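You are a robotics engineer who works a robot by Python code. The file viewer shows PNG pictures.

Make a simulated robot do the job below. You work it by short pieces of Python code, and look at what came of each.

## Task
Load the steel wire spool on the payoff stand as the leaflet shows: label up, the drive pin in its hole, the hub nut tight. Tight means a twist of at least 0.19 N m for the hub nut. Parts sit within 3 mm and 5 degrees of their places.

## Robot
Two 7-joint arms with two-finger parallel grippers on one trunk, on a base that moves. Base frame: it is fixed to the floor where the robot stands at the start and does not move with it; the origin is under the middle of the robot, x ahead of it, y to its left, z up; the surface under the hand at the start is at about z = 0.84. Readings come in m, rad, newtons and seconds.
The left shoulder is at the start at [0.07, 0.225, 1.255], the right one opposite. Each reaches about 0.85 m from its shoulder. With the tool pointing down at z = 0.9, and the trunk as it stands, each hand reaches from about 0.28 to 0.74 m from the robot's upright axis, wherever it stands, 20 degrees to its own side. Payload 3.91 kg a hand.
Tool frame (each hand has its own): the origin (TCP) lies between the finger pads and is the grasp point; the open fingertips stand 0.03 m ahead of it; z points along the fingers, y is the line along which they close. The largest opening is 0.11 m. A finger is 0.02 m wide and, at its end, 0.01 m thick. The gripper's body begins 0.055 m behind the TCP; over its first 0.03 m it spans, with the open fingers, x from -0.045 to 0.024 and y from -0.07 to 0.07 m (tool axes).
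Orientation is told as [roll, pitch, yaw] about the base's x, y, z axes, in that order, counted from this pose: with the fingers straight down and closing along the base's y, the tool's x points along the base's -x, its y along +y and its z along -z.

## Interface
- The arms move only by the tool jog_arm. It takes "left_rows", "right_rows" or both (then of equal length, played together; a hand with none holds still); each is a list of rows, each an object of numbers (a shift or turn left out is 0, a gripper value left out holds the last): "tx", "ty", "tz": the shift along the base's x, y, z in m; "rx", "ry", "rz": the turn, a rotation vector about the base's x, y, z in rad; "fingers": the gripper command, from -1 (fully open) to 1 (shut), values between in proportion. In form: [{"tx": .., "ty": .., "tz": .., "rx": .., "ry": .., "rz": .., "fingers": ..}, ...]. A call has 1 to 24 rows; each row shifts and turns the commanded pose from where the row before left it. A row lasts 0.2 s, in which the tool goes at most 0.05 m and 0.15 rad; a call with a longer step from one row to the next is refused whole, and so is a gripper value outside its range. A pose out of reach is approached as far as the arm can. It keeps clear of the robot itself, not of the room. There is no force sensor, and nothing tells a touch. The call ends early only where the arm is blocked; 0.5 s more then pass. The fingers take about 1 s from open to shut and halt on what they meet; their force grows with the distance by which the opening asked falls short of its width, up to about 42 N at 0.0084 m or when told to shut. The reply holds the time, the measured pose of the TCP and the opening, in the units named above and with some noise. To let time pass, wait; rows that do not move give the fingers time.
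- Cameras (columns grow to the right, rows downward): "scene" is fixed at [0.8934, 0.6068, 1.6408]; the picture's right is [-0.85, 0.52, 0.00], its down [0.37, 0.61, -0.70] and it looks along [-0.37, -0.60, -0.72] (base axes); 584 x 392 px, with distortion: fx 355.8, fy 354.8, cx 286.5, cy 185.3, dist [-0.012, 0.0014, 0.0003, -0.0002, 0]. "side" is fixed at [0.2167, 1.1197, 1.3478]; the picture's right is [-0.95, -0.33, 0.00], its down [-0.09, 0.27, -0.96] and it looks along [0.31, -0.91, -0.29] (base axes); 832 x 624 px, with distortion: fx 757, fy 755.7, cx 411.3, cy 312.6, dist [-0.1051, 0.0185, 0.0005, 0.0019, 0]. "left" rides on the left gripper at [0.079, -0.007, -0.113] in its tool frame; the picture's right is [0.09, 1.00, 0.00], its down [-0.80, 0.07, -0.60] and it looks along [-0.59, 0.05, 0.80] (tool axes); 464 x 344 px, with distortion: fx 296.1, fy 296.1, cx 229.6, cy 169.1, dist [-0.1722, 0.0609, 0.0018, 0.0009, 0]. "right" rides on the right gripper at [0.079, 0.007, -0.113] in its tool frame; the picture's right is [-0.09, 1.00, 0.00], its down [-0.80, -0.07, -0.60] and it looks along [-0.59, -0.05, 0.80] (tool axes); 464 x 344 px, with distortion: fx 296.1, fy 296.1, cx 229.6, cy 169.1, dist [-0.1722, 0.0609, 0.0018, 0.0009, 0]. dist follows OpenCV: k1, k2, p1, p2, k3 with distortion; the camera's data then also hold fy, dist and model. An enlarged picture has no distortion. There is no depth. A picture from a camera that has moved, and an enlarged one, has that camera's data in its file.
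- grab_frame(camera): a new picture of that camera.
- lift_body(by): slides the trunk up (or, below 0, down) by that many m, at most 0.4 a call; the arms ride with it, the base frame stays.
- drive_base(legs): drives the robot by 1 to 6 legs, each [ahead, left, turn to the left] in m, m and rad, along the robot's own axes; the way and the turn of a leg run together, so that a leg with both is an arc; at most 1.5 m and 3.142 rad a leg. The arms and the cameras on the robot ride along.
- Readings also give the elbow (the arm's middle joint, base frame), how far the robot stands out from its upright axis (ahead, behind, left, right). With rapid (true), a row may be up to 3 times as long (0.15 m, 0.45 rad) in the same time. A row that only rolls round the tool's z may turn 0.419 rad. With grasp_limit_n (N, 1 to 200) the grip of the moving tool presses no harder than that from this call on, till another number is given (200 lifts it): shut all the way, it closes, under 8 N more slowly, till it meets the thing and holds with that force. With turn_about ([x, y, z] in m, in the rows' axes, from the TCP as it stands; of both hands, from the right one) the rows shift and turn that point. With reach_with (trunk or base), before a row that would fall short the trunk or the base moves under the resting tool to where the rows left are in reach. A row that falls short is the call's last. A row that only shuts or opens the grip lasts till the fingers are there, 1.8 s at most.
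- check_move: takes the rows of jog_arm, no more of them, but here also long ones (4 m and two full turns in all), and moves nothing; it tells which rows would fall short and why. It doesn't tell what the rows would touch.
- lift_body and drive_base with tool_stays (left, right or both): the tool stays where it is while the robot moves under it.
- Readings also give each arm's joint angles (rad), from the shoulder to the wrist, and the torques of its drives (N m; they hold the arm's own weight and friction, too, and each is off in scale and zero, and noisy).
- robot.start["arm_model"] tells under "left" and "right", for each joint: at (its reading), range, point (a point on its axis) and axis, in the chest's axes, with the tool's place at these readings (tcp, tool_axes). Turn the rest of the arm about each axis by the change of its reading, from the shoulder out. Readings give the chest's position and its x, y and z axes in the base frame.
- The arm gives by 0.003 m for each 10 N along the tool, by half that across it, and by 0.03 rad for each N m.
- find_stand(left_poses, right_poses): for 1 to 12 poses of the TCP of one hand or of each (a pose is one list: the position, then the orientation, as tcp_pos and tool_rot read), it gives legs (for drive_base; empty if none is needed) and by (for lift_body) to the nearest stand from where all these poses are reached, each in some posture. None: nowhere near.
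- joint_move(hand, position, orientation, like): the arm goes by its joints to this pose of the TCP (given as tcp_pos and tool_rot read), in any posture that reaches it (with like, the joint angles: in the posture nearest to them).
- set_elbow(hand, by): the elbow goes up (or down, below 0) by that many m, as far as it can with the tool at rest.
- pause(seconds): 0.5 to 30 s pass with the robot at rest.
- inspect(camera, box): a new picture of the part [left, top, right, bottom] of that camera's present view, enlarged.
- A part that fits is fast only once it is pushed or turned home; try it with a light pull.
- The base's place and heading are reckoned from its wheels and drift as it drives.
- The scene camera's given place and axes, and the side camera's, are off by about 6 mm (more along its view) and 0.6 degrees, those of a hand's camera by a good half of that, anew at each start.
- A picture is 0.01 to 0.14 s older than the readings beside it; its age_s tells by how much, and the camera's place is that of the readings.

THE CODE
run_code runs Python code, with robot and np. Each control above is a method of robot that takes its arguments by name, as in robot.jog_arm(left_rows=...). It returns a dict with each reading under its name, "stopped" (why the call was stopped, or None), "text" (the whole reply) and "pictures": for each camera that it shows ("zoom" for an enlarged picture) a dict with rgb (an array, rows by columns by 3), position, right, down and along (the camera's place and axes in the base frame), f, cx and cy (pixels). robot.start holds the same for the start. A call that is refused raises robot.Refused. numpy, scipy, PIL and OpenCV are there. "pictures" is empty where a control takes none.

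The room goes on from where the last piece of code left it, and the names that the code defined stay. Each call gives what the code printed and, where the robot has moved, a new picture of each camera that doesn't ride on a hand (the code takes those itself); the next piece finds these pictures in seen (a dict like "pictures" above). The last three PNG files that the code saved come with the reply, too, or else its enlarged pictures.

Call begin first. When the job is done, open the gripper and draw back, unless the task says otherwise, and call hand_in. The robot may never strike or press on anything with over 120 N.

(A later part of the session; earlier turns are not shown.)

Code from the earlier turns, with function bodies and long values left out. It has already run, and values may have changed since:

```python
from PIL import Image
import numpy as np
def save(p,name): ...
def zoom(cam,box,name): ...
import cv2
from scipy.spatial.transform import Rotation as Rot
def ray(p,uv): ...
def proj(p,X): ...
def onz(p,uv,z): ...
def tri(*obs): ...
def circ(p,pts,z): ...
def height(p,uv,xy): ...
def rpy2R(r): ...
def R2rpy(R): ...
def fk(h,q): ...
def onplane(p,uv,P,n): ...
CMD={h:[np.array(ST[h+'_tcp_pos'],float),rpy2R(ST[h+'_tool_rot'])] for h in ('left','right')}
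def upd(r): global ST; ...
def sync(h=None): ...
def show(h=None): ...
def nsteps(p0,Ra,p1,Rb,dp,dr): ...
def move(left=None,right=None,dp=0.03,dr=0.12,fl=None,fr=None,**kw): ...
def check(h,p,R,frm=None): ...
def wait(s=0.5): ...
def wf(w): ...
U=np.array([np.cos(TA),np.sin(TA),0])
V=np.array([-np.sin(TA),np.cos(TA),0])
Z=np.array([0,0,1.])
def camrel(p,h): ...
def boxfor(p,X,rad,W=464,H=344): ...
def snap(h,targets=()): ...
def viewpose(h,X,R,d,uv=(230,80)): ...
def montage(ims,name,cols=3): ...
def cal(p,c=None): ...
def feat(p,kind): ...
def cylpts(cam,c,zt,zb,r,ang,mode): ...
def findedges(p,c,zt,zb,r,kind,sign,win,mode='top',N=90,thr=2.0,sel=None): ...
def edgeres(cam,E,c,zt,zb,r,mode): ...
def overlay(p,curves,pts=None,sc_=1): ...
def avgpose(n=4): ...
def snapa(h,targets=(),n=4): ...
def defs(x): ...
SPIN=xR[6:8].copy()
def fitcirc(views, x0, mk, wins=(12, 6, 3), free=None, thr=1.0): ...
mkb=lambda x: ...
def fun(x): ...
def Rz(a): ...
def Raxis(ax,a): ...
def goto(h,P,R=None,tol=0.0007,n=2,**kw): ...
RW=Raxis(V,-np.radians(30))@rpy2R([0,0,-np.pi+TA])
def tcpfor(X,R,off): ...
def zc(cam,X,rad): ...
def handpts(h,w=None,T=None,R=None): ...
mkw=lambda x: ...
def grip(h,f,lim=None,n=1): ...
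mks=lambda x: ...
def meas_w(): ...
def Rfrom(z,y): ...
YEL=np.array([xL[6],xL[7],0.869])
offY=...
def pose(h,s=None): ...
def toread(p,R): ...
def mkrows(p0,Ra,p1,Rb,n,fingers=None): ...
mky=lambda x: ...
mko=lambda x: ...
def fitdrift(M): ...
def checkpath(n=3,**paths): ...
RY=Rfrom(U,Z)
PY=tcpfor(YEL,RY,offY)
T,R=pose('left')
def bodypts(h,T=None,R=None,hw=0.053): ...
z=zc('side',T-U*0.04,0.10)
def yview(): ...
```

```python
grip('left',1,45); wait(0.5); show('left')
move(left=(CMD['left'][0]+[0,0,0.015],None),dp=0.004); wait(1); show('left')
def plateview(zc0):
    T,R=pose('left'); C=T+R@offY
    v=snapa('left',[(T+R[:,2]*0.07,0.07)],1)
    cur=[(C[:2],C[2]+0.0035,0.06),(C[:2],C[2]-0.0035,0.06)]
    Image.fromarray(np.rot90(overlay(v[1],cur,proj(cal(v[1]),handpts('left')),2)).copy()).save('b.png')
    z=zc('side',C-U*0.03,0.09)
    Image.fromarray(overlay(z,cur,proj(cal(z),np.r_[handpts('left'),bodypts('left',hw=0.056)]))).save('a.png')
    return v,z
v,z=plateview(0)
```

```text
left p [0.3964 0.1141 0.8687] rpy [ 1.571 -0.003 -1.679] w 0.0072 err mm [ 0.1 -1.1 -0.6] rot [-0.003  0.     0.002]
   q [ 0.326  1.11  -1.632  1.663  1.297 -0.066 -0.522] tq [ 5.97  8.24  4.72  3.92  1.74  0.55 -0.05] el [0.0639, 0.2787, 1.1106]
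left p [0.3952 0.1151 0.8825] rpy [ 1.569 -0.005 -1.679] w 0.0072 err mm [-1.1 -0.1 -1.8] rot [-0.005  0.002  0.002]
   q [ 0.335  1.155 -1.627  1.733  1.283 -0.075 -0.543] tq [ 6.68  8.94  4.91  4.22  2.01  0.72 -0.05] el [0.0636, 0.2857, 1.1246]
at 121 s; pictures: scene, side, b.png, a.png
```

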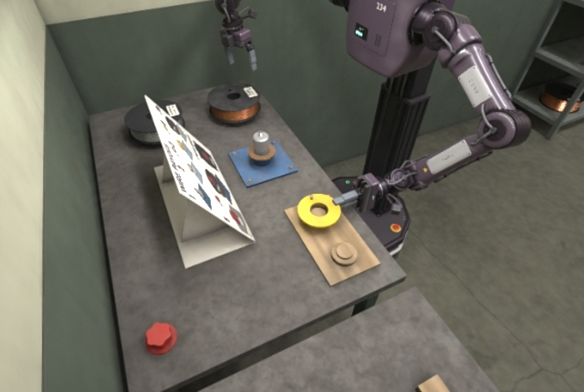

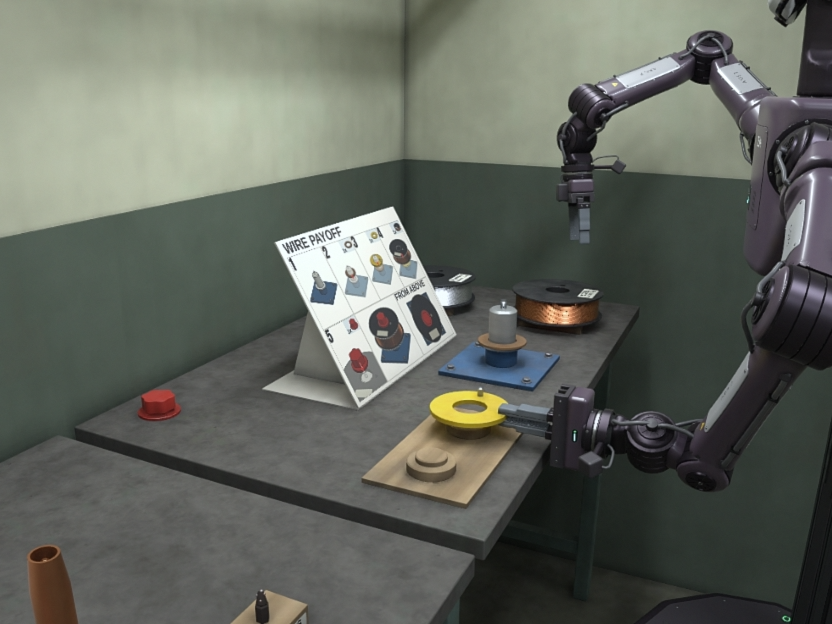

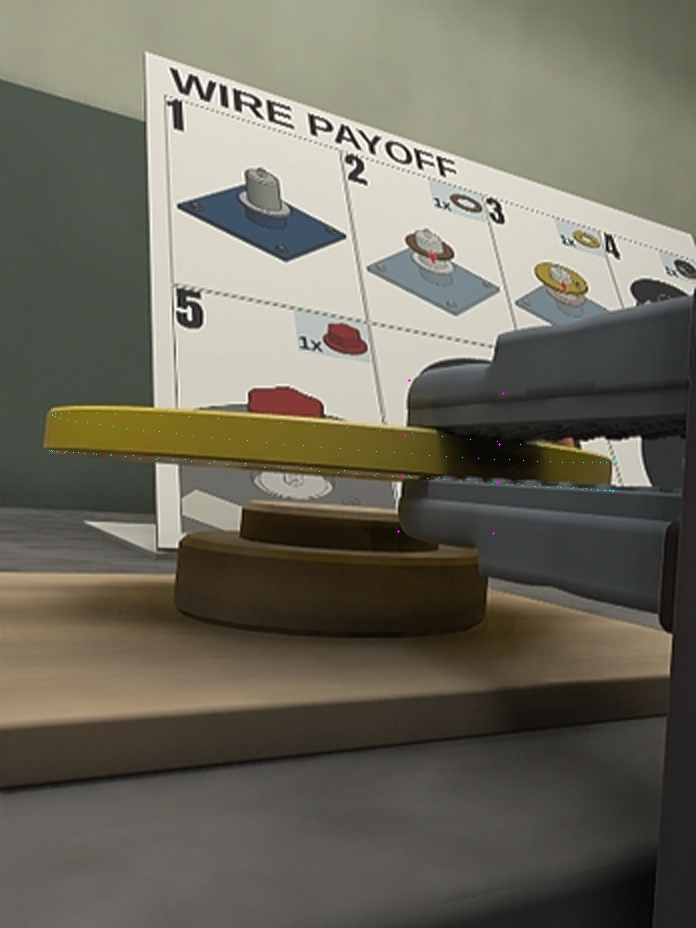

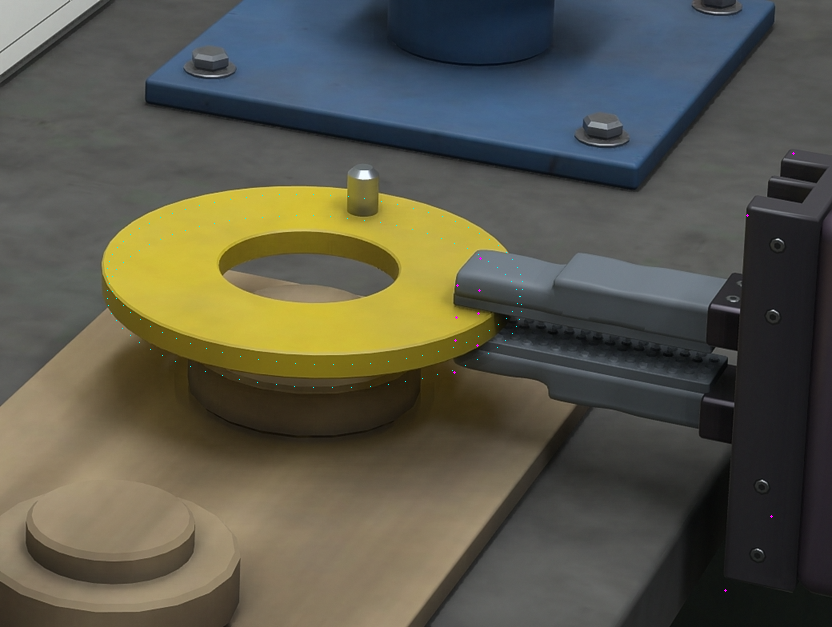

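```python
move(left=(tcpfor(np.r_[YEL[:2],0.995],RY,offY),RY),dp=0.02)
move(left=(tcpfor(np.r_[SPIN,0.995],RY,offY),RY),dp=0.02); show('left')
Rv=Rot.from_euler('xy',(-0.15,0)).as_matrix()@rpy2R([0,0,1.46]); Pv=viewpose('right',np.r_[SPIN,0.96],Rv,0.28,(230,90)); print(Pv)
print(checkpath(right=[([0.42,-0.45,1.14],CMD['right'][1]),(Pv,Rv)]))
```

```text
left p [ 0.4178 -0.1834  0.9954] rpy [ 1.569 -0.004 -1.679] w 0.0072 err mm [ 2.3 -0.4  0.4] rot [-0.004  0.002  0.002]
   q [ 0.209  0.412 -1.318  1.97   1.213 -0.302 -1.506] tq [ 7.07 -2.24  3.54  7.86  0.24  1.42 -0.07] el [0.08, 0.1216, 0.9801]
[ 0.487  -0.1906  1.1109]
right hand would fall short: row 4, 5, 6 (row 4: joint 2, 5 at its end (1 is at the shoulder); short by 0.021 m and 0.087 rad; another posture of the arm reaches the last pose; with reach_with the robot looks for a place from which the rows are in reach)
at 127 s; pictures: scene, side
```

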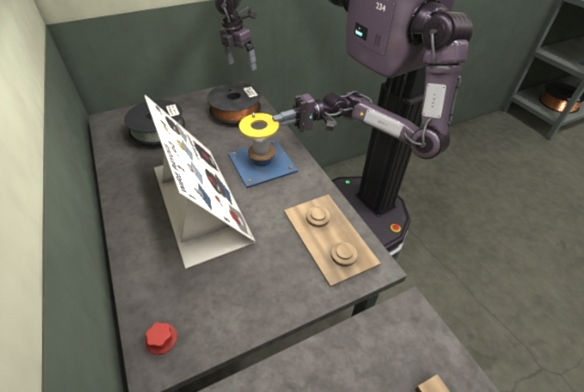

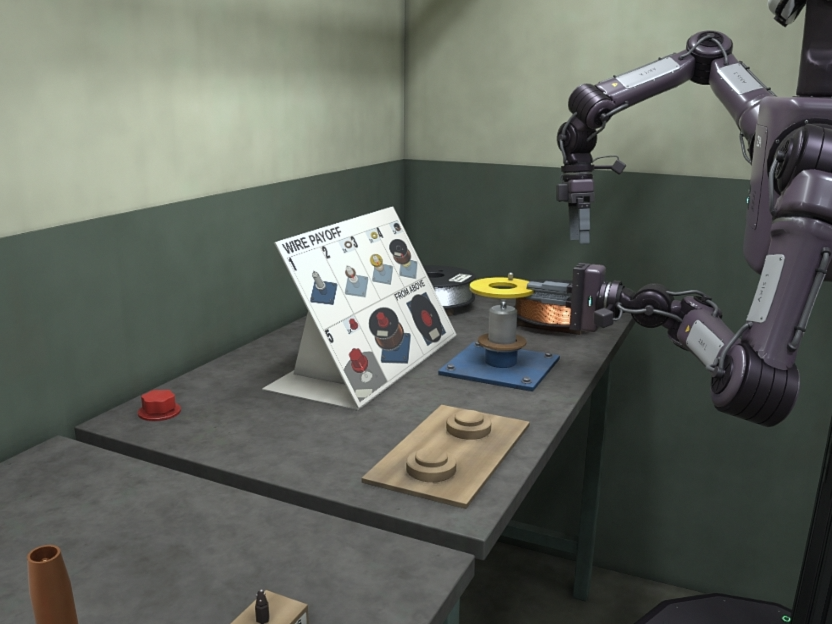

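```python
for rpy in [(0.15,-0.2,1.46),(0.2,-0.35,1.46),(0.3,-0.3,1.2),(0,-0.5,2.4)]:
    Rv=Rot.from_euler('xy',rpy[:2]).as_matrix()@rpy2R([0,0,rpy[2]]); Pv=viewpose('right',np.r_[SPIN,0.96],Rv,0.29,(230,90))
    t=checkpath(right=[([0.42,-0.45,1.12],CMD['right'][1]),(Pv,Rv)]); print(rpy,Pv,t)
    if 'every row' in t: break
if 'every row' in t:
    move(right=([0.42,-0.45,1.12],None)); move(right=(Pv,Rv)); show()
def meas_y(zp):
    v=snapa('right',[(np.r_[SPIN,zp],0.075)],1)
    xy=fitcirc([v[1]],[*SPIN,zp+0.004],lambda x:[(x[:2],x[2],x[2]-0.008,0.060,'yel',-1,'sil')],(20,8,4))
    return v,xy
v,xy=meas_y(0.995); print(xy)
Image.fromarray(overlay(v[1],[(xy[0][:2],xy[0][2],0.06),(SPIN,0.9578,0.0216),(SPIN,0.9738,0.005)],None,2)).save('a.png'); save(v[0],'b.png')
```

```text
(0.15, -0.2, 1.46) [ 0.456  -0.2402  1.1089] right hand would fall short: row 6 (row 6: joint 1, 2, 5 at its end (1 is at the shoulder); short by 0.061 m and 0.349 rad; another posture of the arm reaches the last pose; with reach_with the robot looks for a place from which the rows are in reach)
(0.2, -0.35, 1.46) [ 0.435  -0.2478  1.0994] every row is in reach
left p [ 0.4172 -0.1831  0.9956] rpy [ 1.569 -0.004 -1.679] w 0.0072 err mm [ 1.7 -0.1  0.6] rot [-0.004  0.002  0.002]
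   q [ 0.209  0.414 -1.318  1.972  1.213 -0.302 -1.508] tq [ 6.87 -1.96  3.36  7.82  0.16  1.32 -0.05] el [0.0812, 0.1234, 0.9815]
right p [ 0.4337 -0.2489  1.1025] rpy [-0.336 -0.228  1.536] w 0.11 err mm [-1.3 -1.1  3.1] rot [ 0.003 -0.001  0.   ]
   q [-1.161  2.56   1.417  1.988 -1.243  0.026  1.517] tq [14.95 -0.59  7.72 -3.1   0.47 -0.28 -0.06] el [0.2618, -0.577, 1.3557]
(array([ 0.4971, -0.187 ,  0.9957]), 1.65, 85)
at 131 s; pictures: scene, side, a.png, b.png
```

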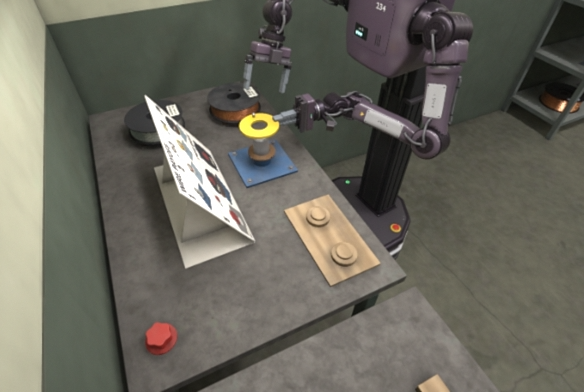

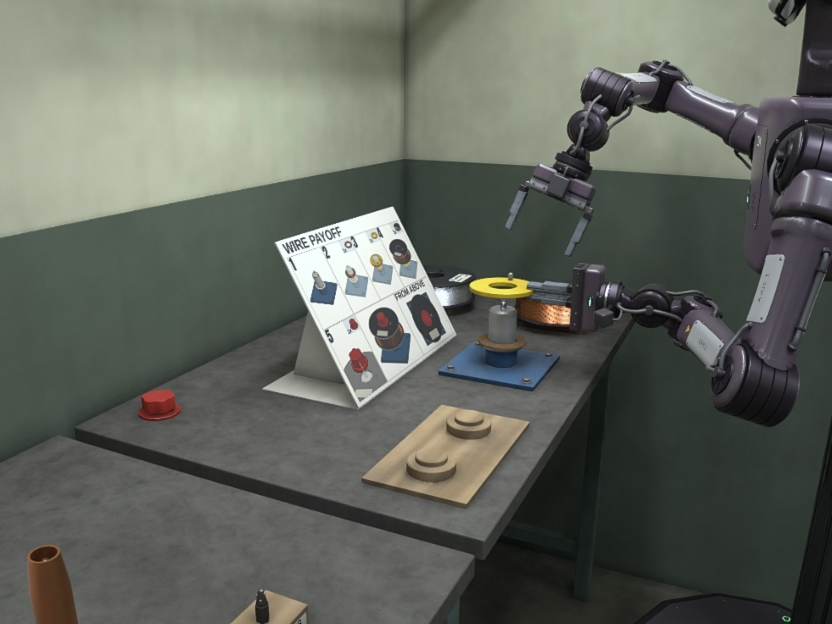

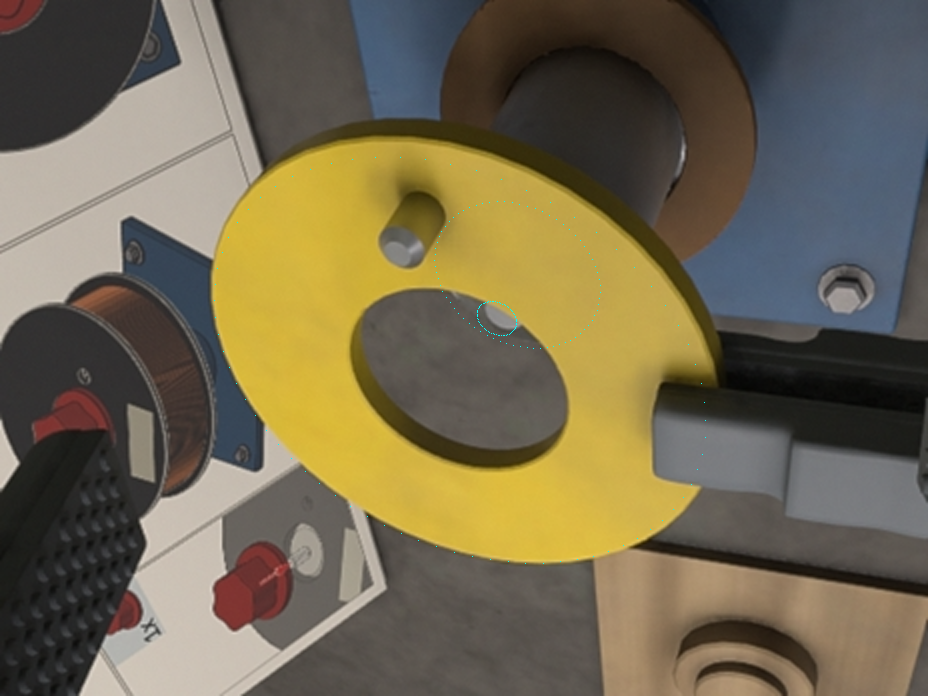

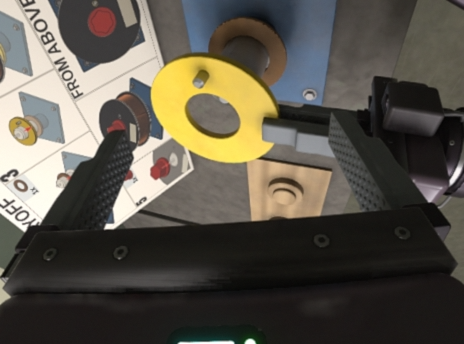

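```python
move(left=(CMD['left'][0]+[0,0,-0.026],None),dp=0.008); show('left')
mky2=lambda x:[(x[:2],x[2],x[2],0.0596,'yel',-1,'top'),(x[:2],x[2],x[2],0.0268,'yel',1,'top')]
def meas_y(zp):
    v=snapa('right',[(np.r_[SPIN,zp-0.005],0.075)],1)
    xy=fitcirc([v[1]],[*SPIN,zp+0.004],mky2,(20,8,4),thr=8)
    return v,xy
v,xy=meas_y(0.969); print(xy)
xs=fitcirc([v[1]],[*SPIN,0.9738,0.0052],mks,(6,3),free=[0,1]); print(xs)
Image.fromarray(overlay(v[1],[(xy[0][:2],xy[0][2],0.0596),(xy[0][:2],xy[0][2],0.0268),(xs[0][:2],0.9578,0.0216),(xs[0][:2],0.9738,0.0052)],None,2)).save('c.png')
vv,z=plateview(0)
```

```text
left p [ 0.4151 -0.1822  0.9696] rpy [ 1.569 -0.004 -1.679] w 0.0072 err mm [-0.4  0.8  0.6] rot [-0.004  0.002  0.002]
   q [ 0.19   0.412 -1.323  1.899  1.201 -0.257 -1.44 ] tq [ 6.94 -2.63  3.54  8.54  0.21  1.2  -0.09] el [0.0785, 0.1227, 0.9816]
(array([ 0.4908, -0.1933,  0.9757]), 1.03, 173)
(array([ 0.4903, -0.1929,  0.9738,  0.0052]), 1.04, 84)
at 133 s; pictures: scene, side, c.png, b.png, a.png
```

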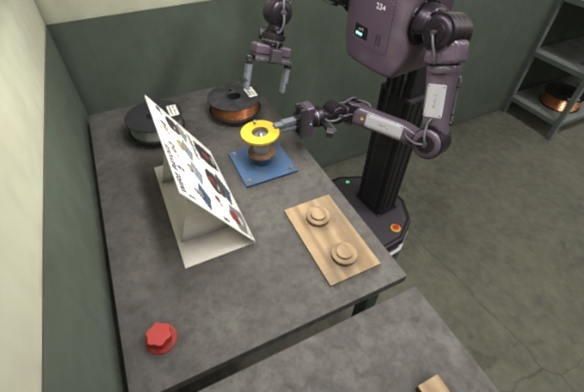

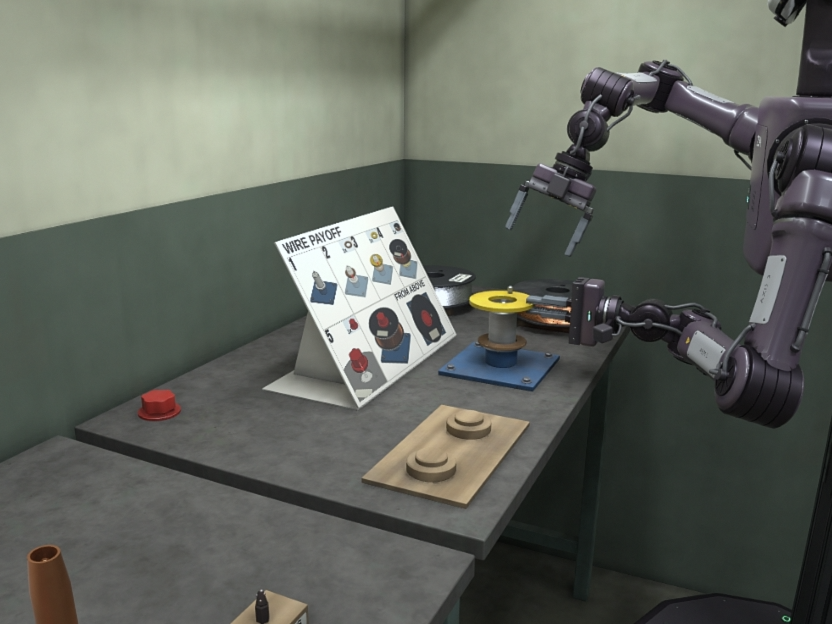

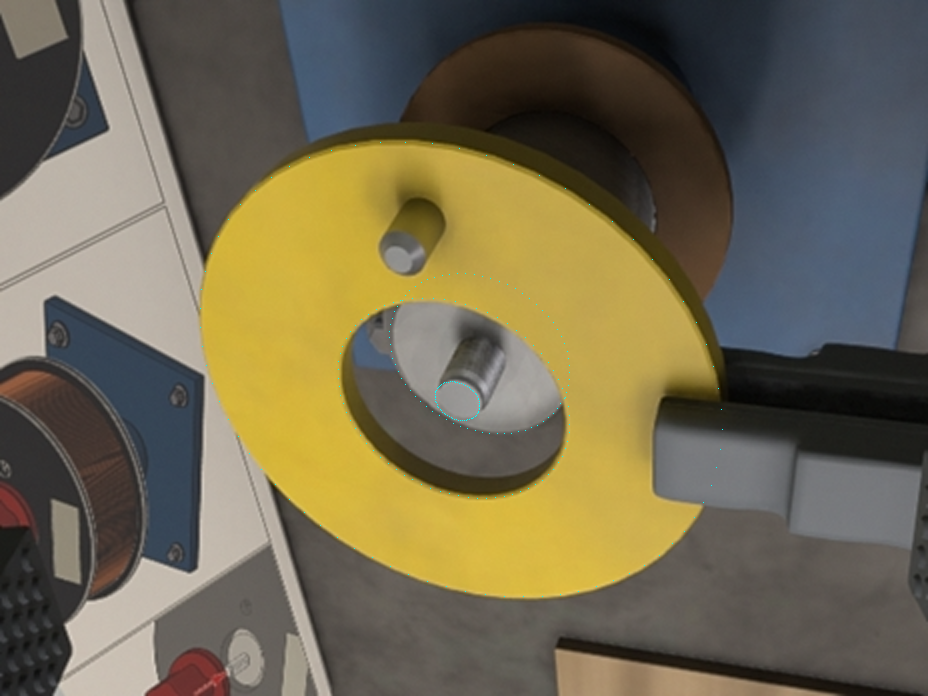

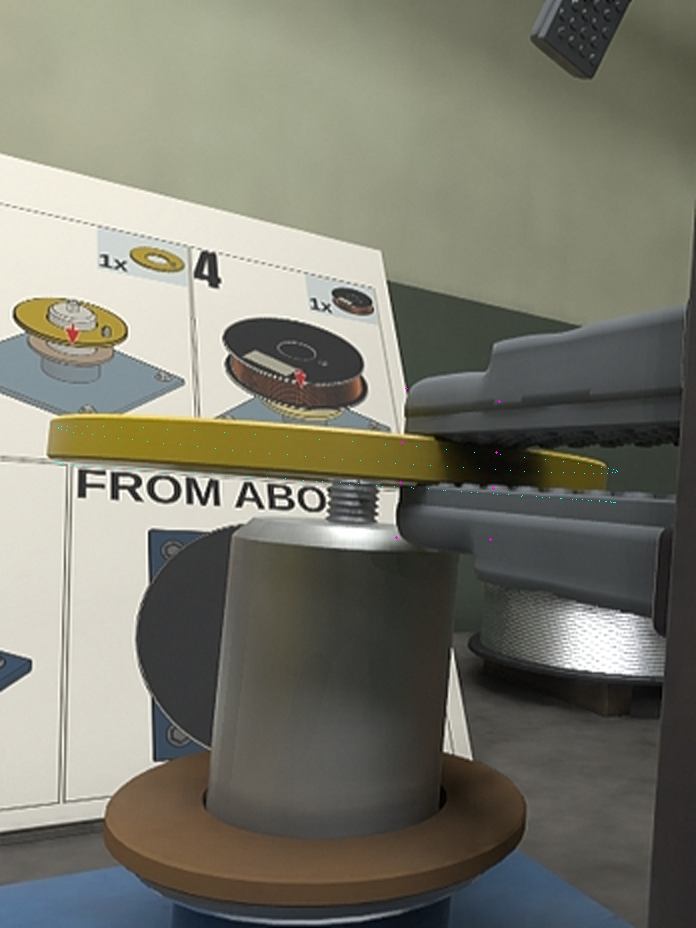

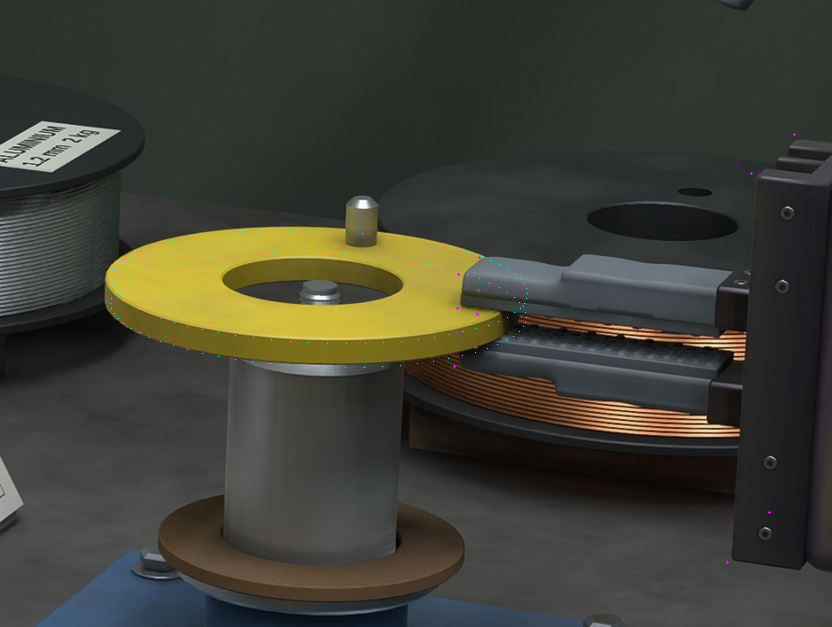

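```python
xy2=fitcirc([v[1],z],xy[0],mky2,(8,4,3),thr=5); print(xy2)
xz=fitcirc([z],xy[0],mky2,(8,4,3),thr=5,free=[0,2]); print(xz)
print(tri((cal(v[1]),(458/2,399/2)),(cal(z),(320,286))))
print(tri((cal(v[1]),proj(cal(v[1]),xy[0])[0]),(cal(z),proj(cal(z),xz[0])[0])),proj(cal(z),xz[0]))
pin=tri((cal(v[1]),(400/2,258/2)),(cal(z),(362,199))); print(pin); d=pin[0]-xy2[0]; print(np.degrees(np.arctan2(d[1],d[0])),np.linalg.norm(d[:2]))
```

```text
(array([ 0.4923, -0.1921,  0.9741]), 1.02, 316)
(array([ 0.4941, -0.1933,  0.9737]), 1.09, 163)
(array([ 0.4909, -0.1921,  0.9723]), [0.0004, 0.0004])
(array([ 0.4929, -0.1914,  0.9738]), [0.001, 0.001]) [[311.2988 280.1294]]
(array([ 0.488 , -0.2357,  0.9875]), [0.0009, 0.0009])
-95.67012913566359 0.04381507155440263
at 133 s; pictures: none, as the robot has not moved
```

```python
move(left=(CMD['left'][0]+[-0.0015,-0.0003,0],None))
move(left=(CMD['left'][0]+[0,0,-0.028],None),dp=0.004); show('left')
v,xy=meas_y(0.941); print(xy)
C=CMD['left'][0]+RY@offY
RY2=Raxis(V,np.radians(2.5))@RY; print(RY2[:,2])
move(left=(tcpfor(C+[0,0,-0.033],RY2,offY),RY2),dp=0.004); show('left')
v,xy=meas_y(0.908); print(xy)
Image.fromarray(overlay(v[1],[(xy[0][:2],xy[0][2],0.0596),(xy[0][:2],xy[0][2],0.0268)],None,2)).save('c.png')
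vv,z=plateview(0)
```

```text
left p [ 0.4152 -0.1823  0.9415] rpy [ 1.569 -0.005 -1.678] w 0.0072 err mm [1.2 1.  0.5] rot [-0.005  0.002  0.003]
   q [ 0.171  0.4   -1.326  1.81   1.19  -0.204 -1.37 ] tq [ 7.12 -2.23  3.9   8.13  0.6   1.09 -0.04] el [0.0707, 0.1179, 0.9781]
(array([ 0.489 , -0.1942,  0.948 ]), 0.87, 155)
[ 0.9928 -0.1114 -0.0436]
left p [ 0.4153 -0.1825  0.9105] rpy [ 1.524 -0.003 -1.677] w 0.0072 err mm [ 1.2  0.8 -0.9] rot [-0.003  0.003  0.004]
   q [ 0.15   0.382 -1.318  1.738  1.169 -0.206 -1.323] tq [ 7.23 -2.93  3.28  8.86  0.59  1.2  -0.06] el [0.0659, 0.116, 0.9742]
(array([ 0.4889, -0.1936,  0.914 ]), 1.41, 99)
at 138 s; pictures: scene, side, c.png, b.png, a.png
```

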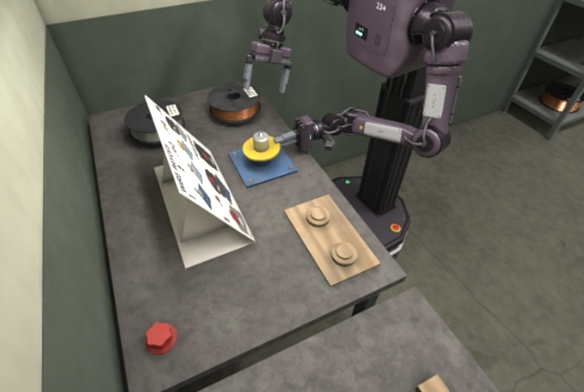

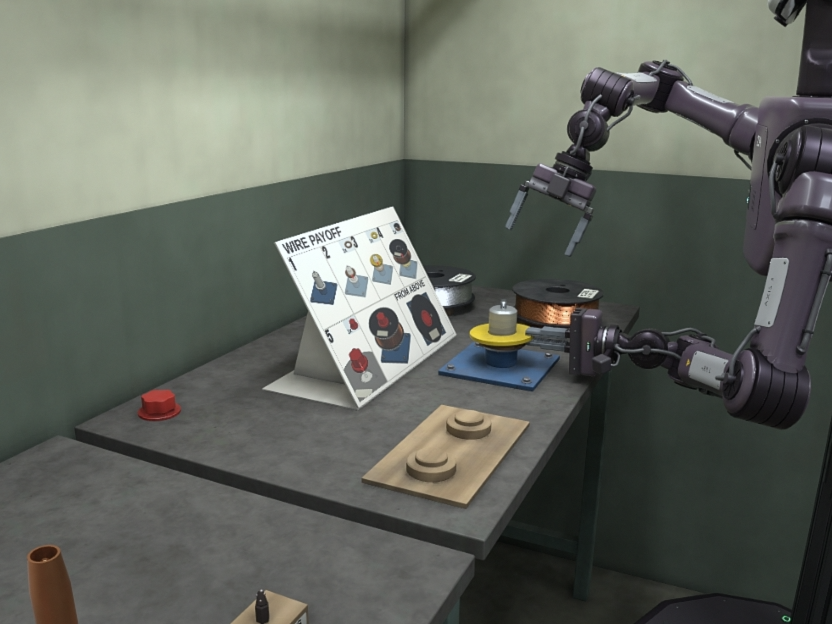

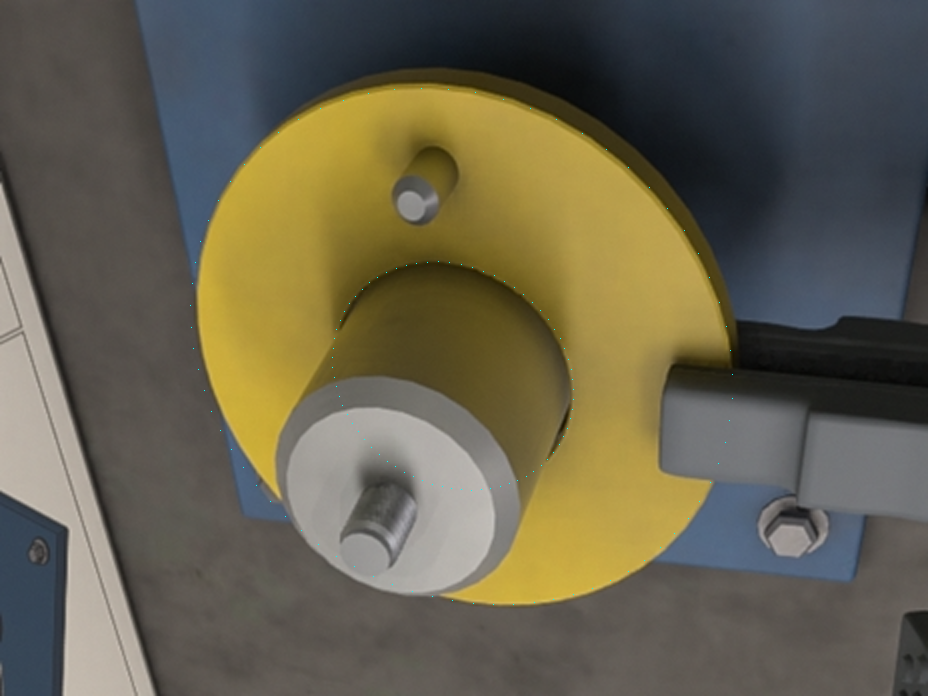

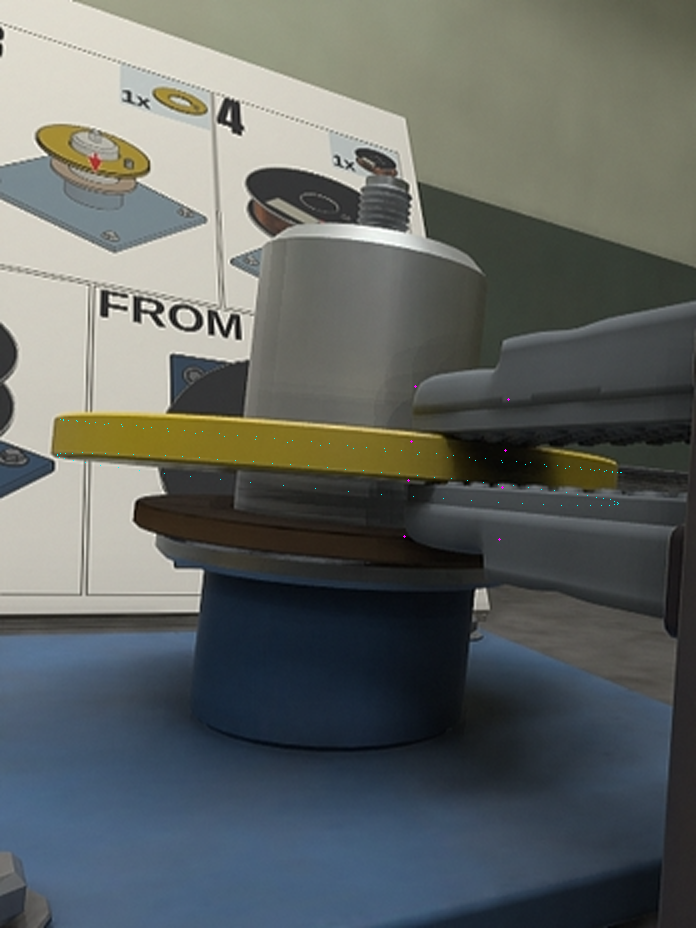

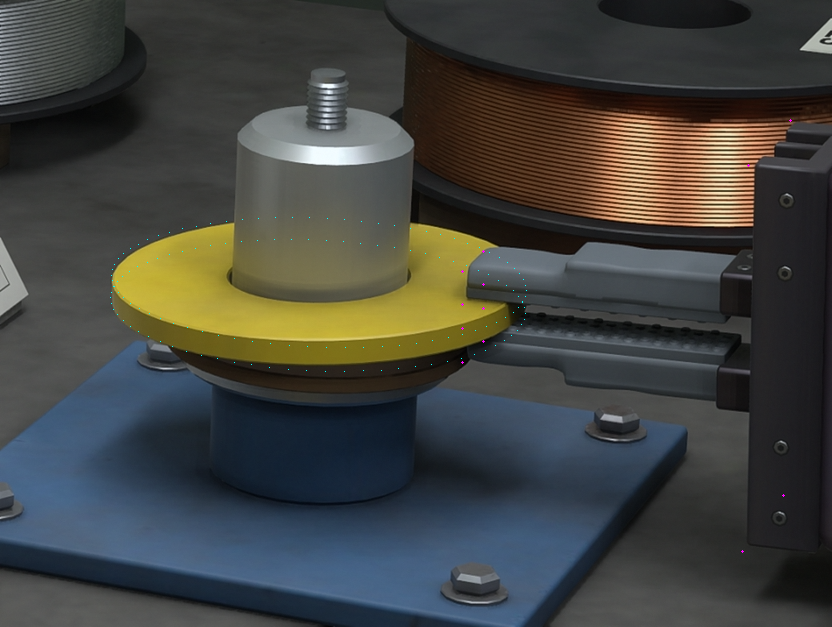

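```python
move(left=(CMD['left'][0]+[0,0,-0.0065],None),dp=0.002); show('left')
T,R=pose('left'); a=snap('left',[(T+R[:,2]*0.07,0.06)])[1]
for w in (0.0075,0.011,0.0145,0.018,0.022): grip('left',wf(w))
show('left')
b=snap('left',[(T+R[:,2]*0.07,0.06)])[1]
move(left=(CMD['left'][0]-U*0.02,None),dp=0.004)
move(left=(CMD['left'][0]-U*0.03+[0,0,0.02],None),dp=0.015); show('left')
T,R=pose('left'); c=snap('left',[(np.r_[SPIN,0.9],0.06)])[1]
montage([cv2.resize(np.rot90(np.asarray(i['rgb'])).copy(),None,fx=1.7,fy=1.7) for i in (a,b,c)],'a.png')
v,xy=meas_y(0.8985); print(xy)
Image.fromarray(overlay(v[1],[(xy[0][:2],xy[0][2],0.0596),(xy[0][:2],xy[0][2],0.0268)],None,2)).save('c.png')
z=zc('side',np.r_[SPIN,0.915],0.065); save(z,'b.png')
```

```text
left p [ 0.4135 -0.1844  0.9055] rpy [ 1.524 -0.005 -1.678] w 0.0072 err mm [-0.6 -1.1  0.6] rot [-0.005  0.004  0.003]
   q [ 0.147  0.377 -1.318  1.717  1.166 -0.194 -1.307] tq [ 6.8  -1.88  3.38  8.06  0.53  1.12  0.  ] el [0.0671, 0.1139, 0.9744]
left p [ 0.4131 -0.1828  0.9052] rpy [ 1.525 -0.006 -1.677] w 0.0219 err mm [-1.   0.5  0.3] rot [-0.006  0.003  0.004]
   q [ 0.147  0.377 -1.318  1.714  1.164 -0.188 -1.302] tq [ 6.45 -2.16  3.4   8.    0.44  1.06 -0.03] el [0.0645, 0.1128, 0.9745]
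left p [ 0.3649 -0.1769  0.9244] rpy [ 1.525 -0.006 -1.677] w 0.0219 err mm [ 0.5  0.8 -0.5] rot [-0.006  0.003  0.004]
   q [ 0.059  0.433 -1.368  1.88   1.253 -0.145 -1.419] tq [ 4.98 -1.48  2.05  8.46  0.36  1.11 -0.07] el [0.0392, 0.1263, 0.9751]
(array([ 0.4876, -0.1947,  0.9071]), 0.48, 105)
at 146 s; pictures: scene, side, a.png, c.png, b.png
```

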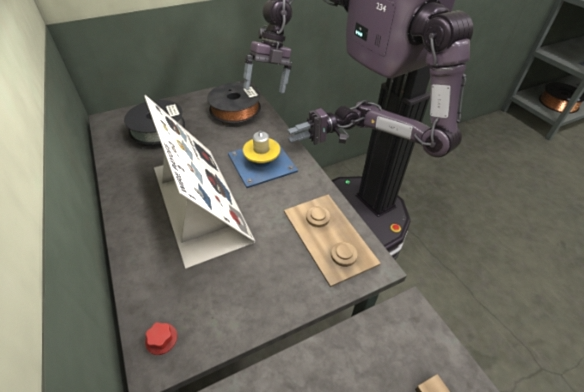

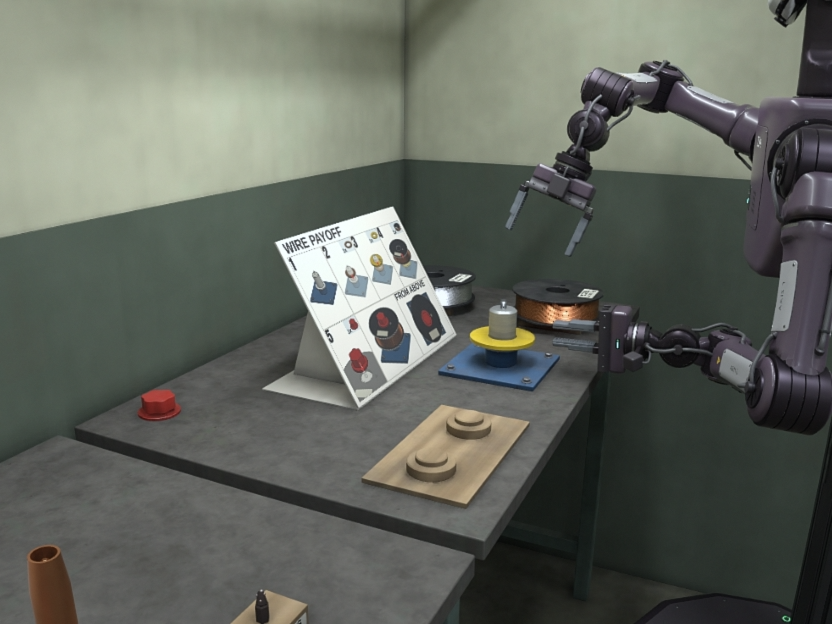

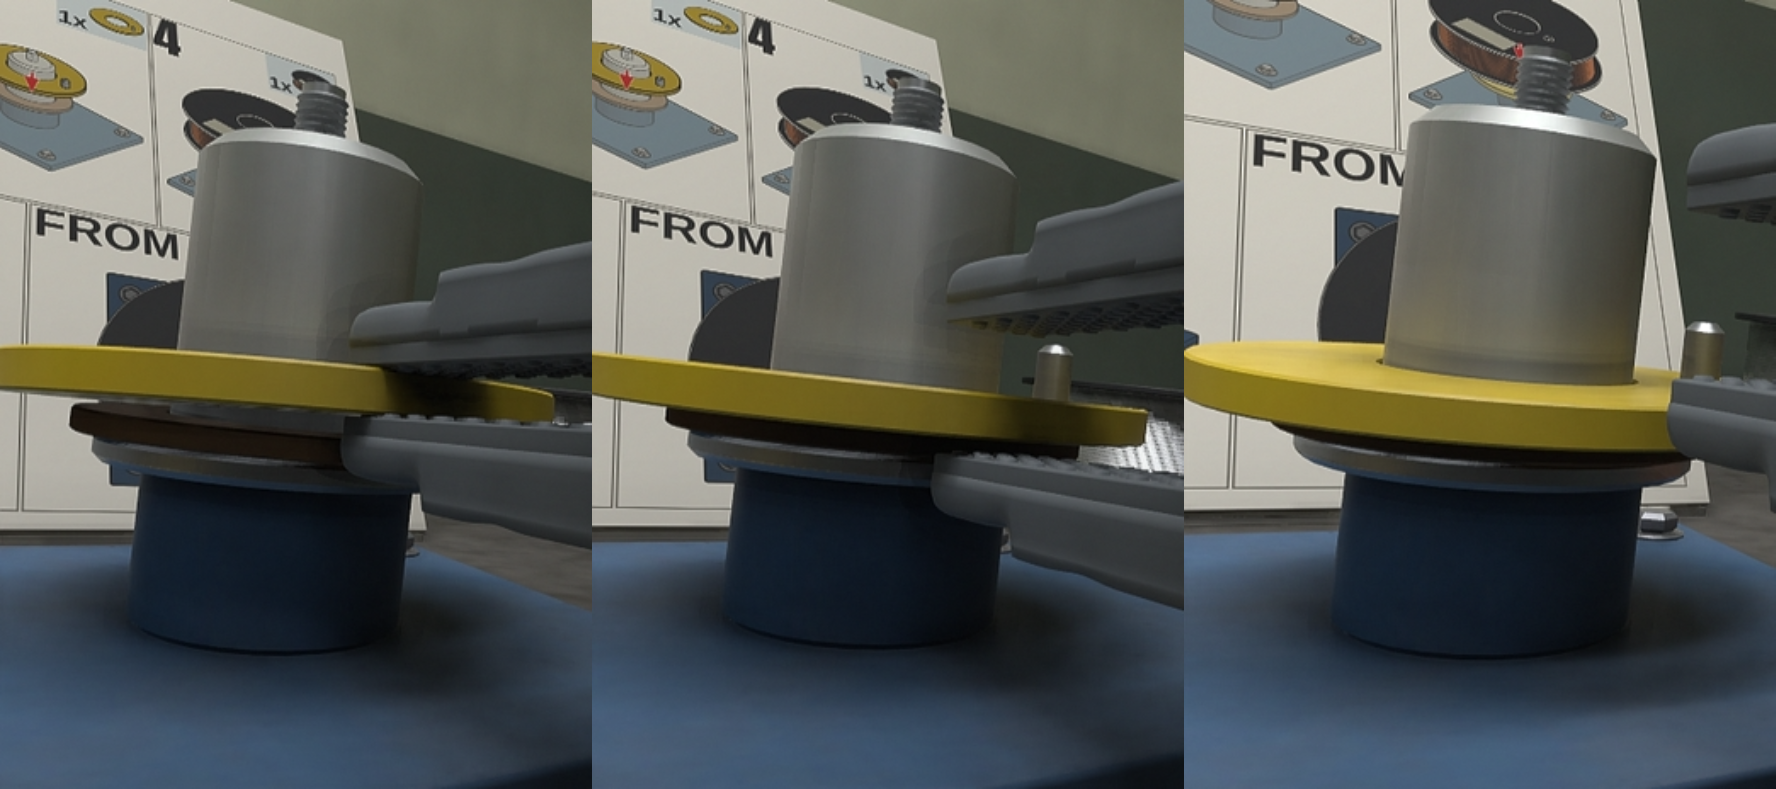

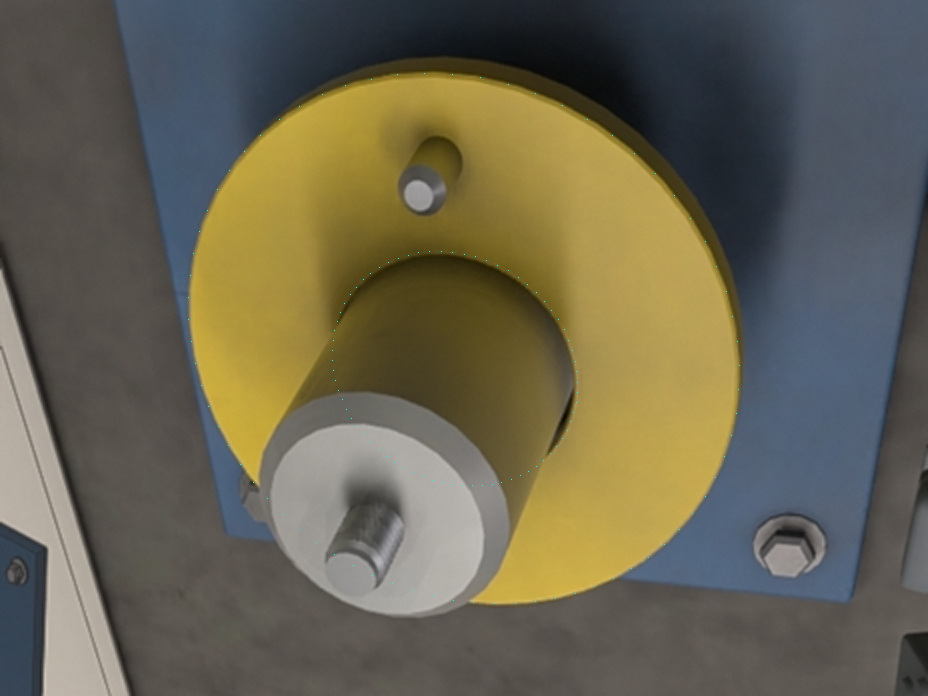

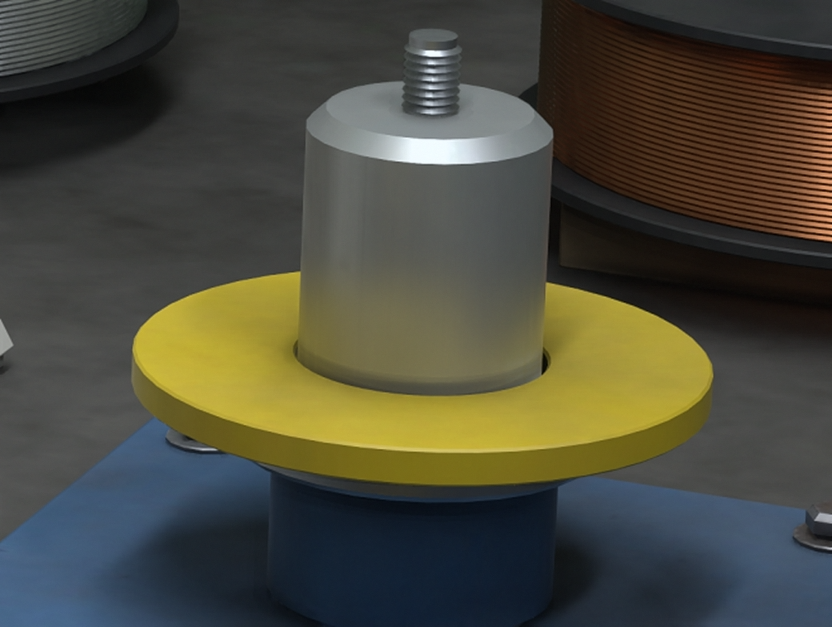

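```python
vA=v
move(left=(CMD['left'][0]-U*0.02+V*0.10+[0,0,0.03],None))
Rv=Rot.from_euler('xy',(0,-0.55)).as_matrix()@rpy2R([0,0,3.0]); Pv=viewpose('right',np.r_[SPIN+[0,-0.02],0.92],Rv,0.27,(230,100))
t=checkpath(right=[(Pv,Rv)]); print(Pv,t)
if 'every row' in t:
    move(right=(Pv,Rv)); show('right')
    vB=snapa('right',[(np.r_[SPIN,0.915],0.075)],1)
    xy=fitcirc([vB[1]],[*SPIN,0.9025],lambda x:mky2(x)[:1],(20,8,4),thr=8,free=[0,1]); print(xy)
    xs=fitcirc([vB[1]],[*SPIN,0.957,0.0213],mks,(14,6,3),free=[0,1,3]); print(xs)
    Image.fromarray(overlay(vB[1],[(xy[0][:2],xy[0][2],0.0596),(xs[0][:2],xs[0][2],xs[0][3])],None,2)).save('a.png')
```

```text
[ 0.4424 -0.2184  1.0499] right hand would fall short: row 1, 2, 3 (row 1: joint 1, 2 at its end (1 is at the shoulder); short by 0.019 m and 0.524 rad; another posture of the arm reaches the last pose; with reach_with the robot looks for a place from which the rows are in reach)
at 148 s; pictures: scene, side
```

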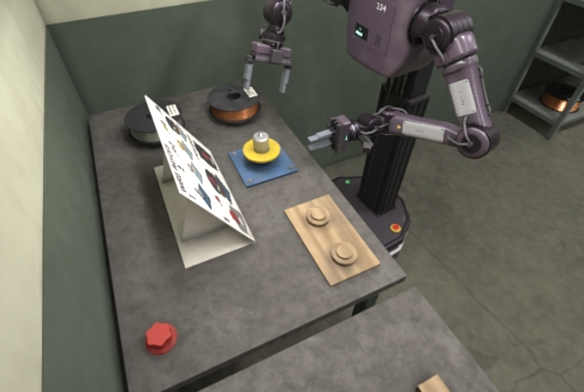

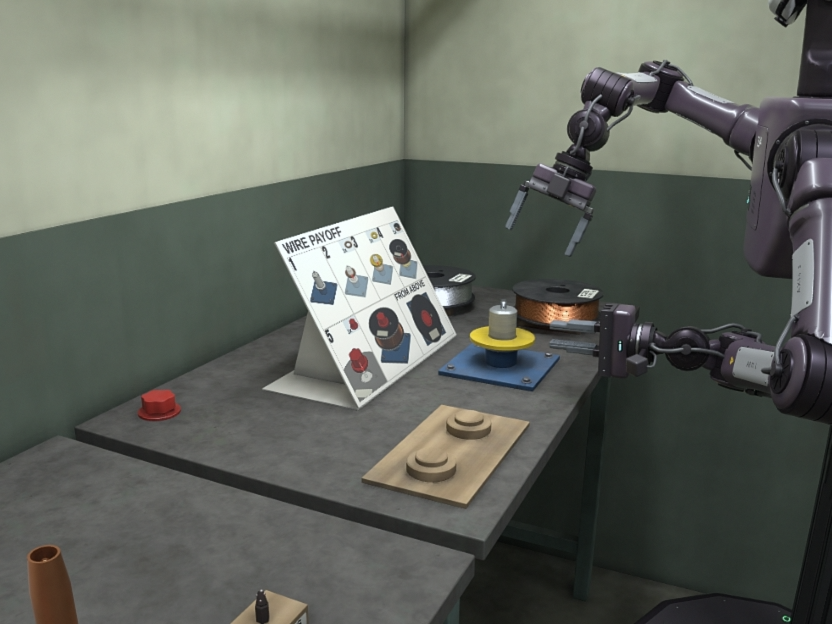

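```python
cA=cal(vA[1])
xy=fitcirc([vA[1]],[0.4876,-0.1947,0.9071],lambda x:mky2(x)[:1],(6,3),thr=8); print(xy)
for hp in (0.012,0.0135,0.015):
    p=onz(cA,(418/2-.25,194/2-.25),xy[0][2]+hp); d=p-xy[0]; print(hp,np.linalg.norm(d[:2]),np.degrees(np.arctan2(d[1],d[0])))
xs=fitcirc([vA[1]],[0.489,-0.194,xy[0][2]+0.055,0.0213],mks,(10,5,3),free=[0,1,3]); print(xs)
Image.fromarray(overlay(vA[1],[(xy[0][:2],xy[0][2],0.0596),(xs[0][:2],xs[0][2],xs[0][3]),(xy[0][:2]-0.045*V[:2],xy[0][2]+0.0135,0.0025),(xy[0][:2]-0.045*V[:2],xy[0][2],0.0045)],None,3)).save('a.png')
z=zc('scene',np.r_[SPIN,0.92],0.07); save(z,'b.png')
```

```text
(array([ 0.4874, -0.1948,  0.907 ]), 0.21, 76)
0.012 0.04333660256743363 -95.48193557070267
0.0135 0.044039055813398564 -96.13670606785726
0.015 0.04474707942126872 -96.77083662677556
(array([ 0.4875, -0.1963,  0.962 ,  0.0211]), 0.21, 90)
at 148 s; pictures: a.png, b.png
```

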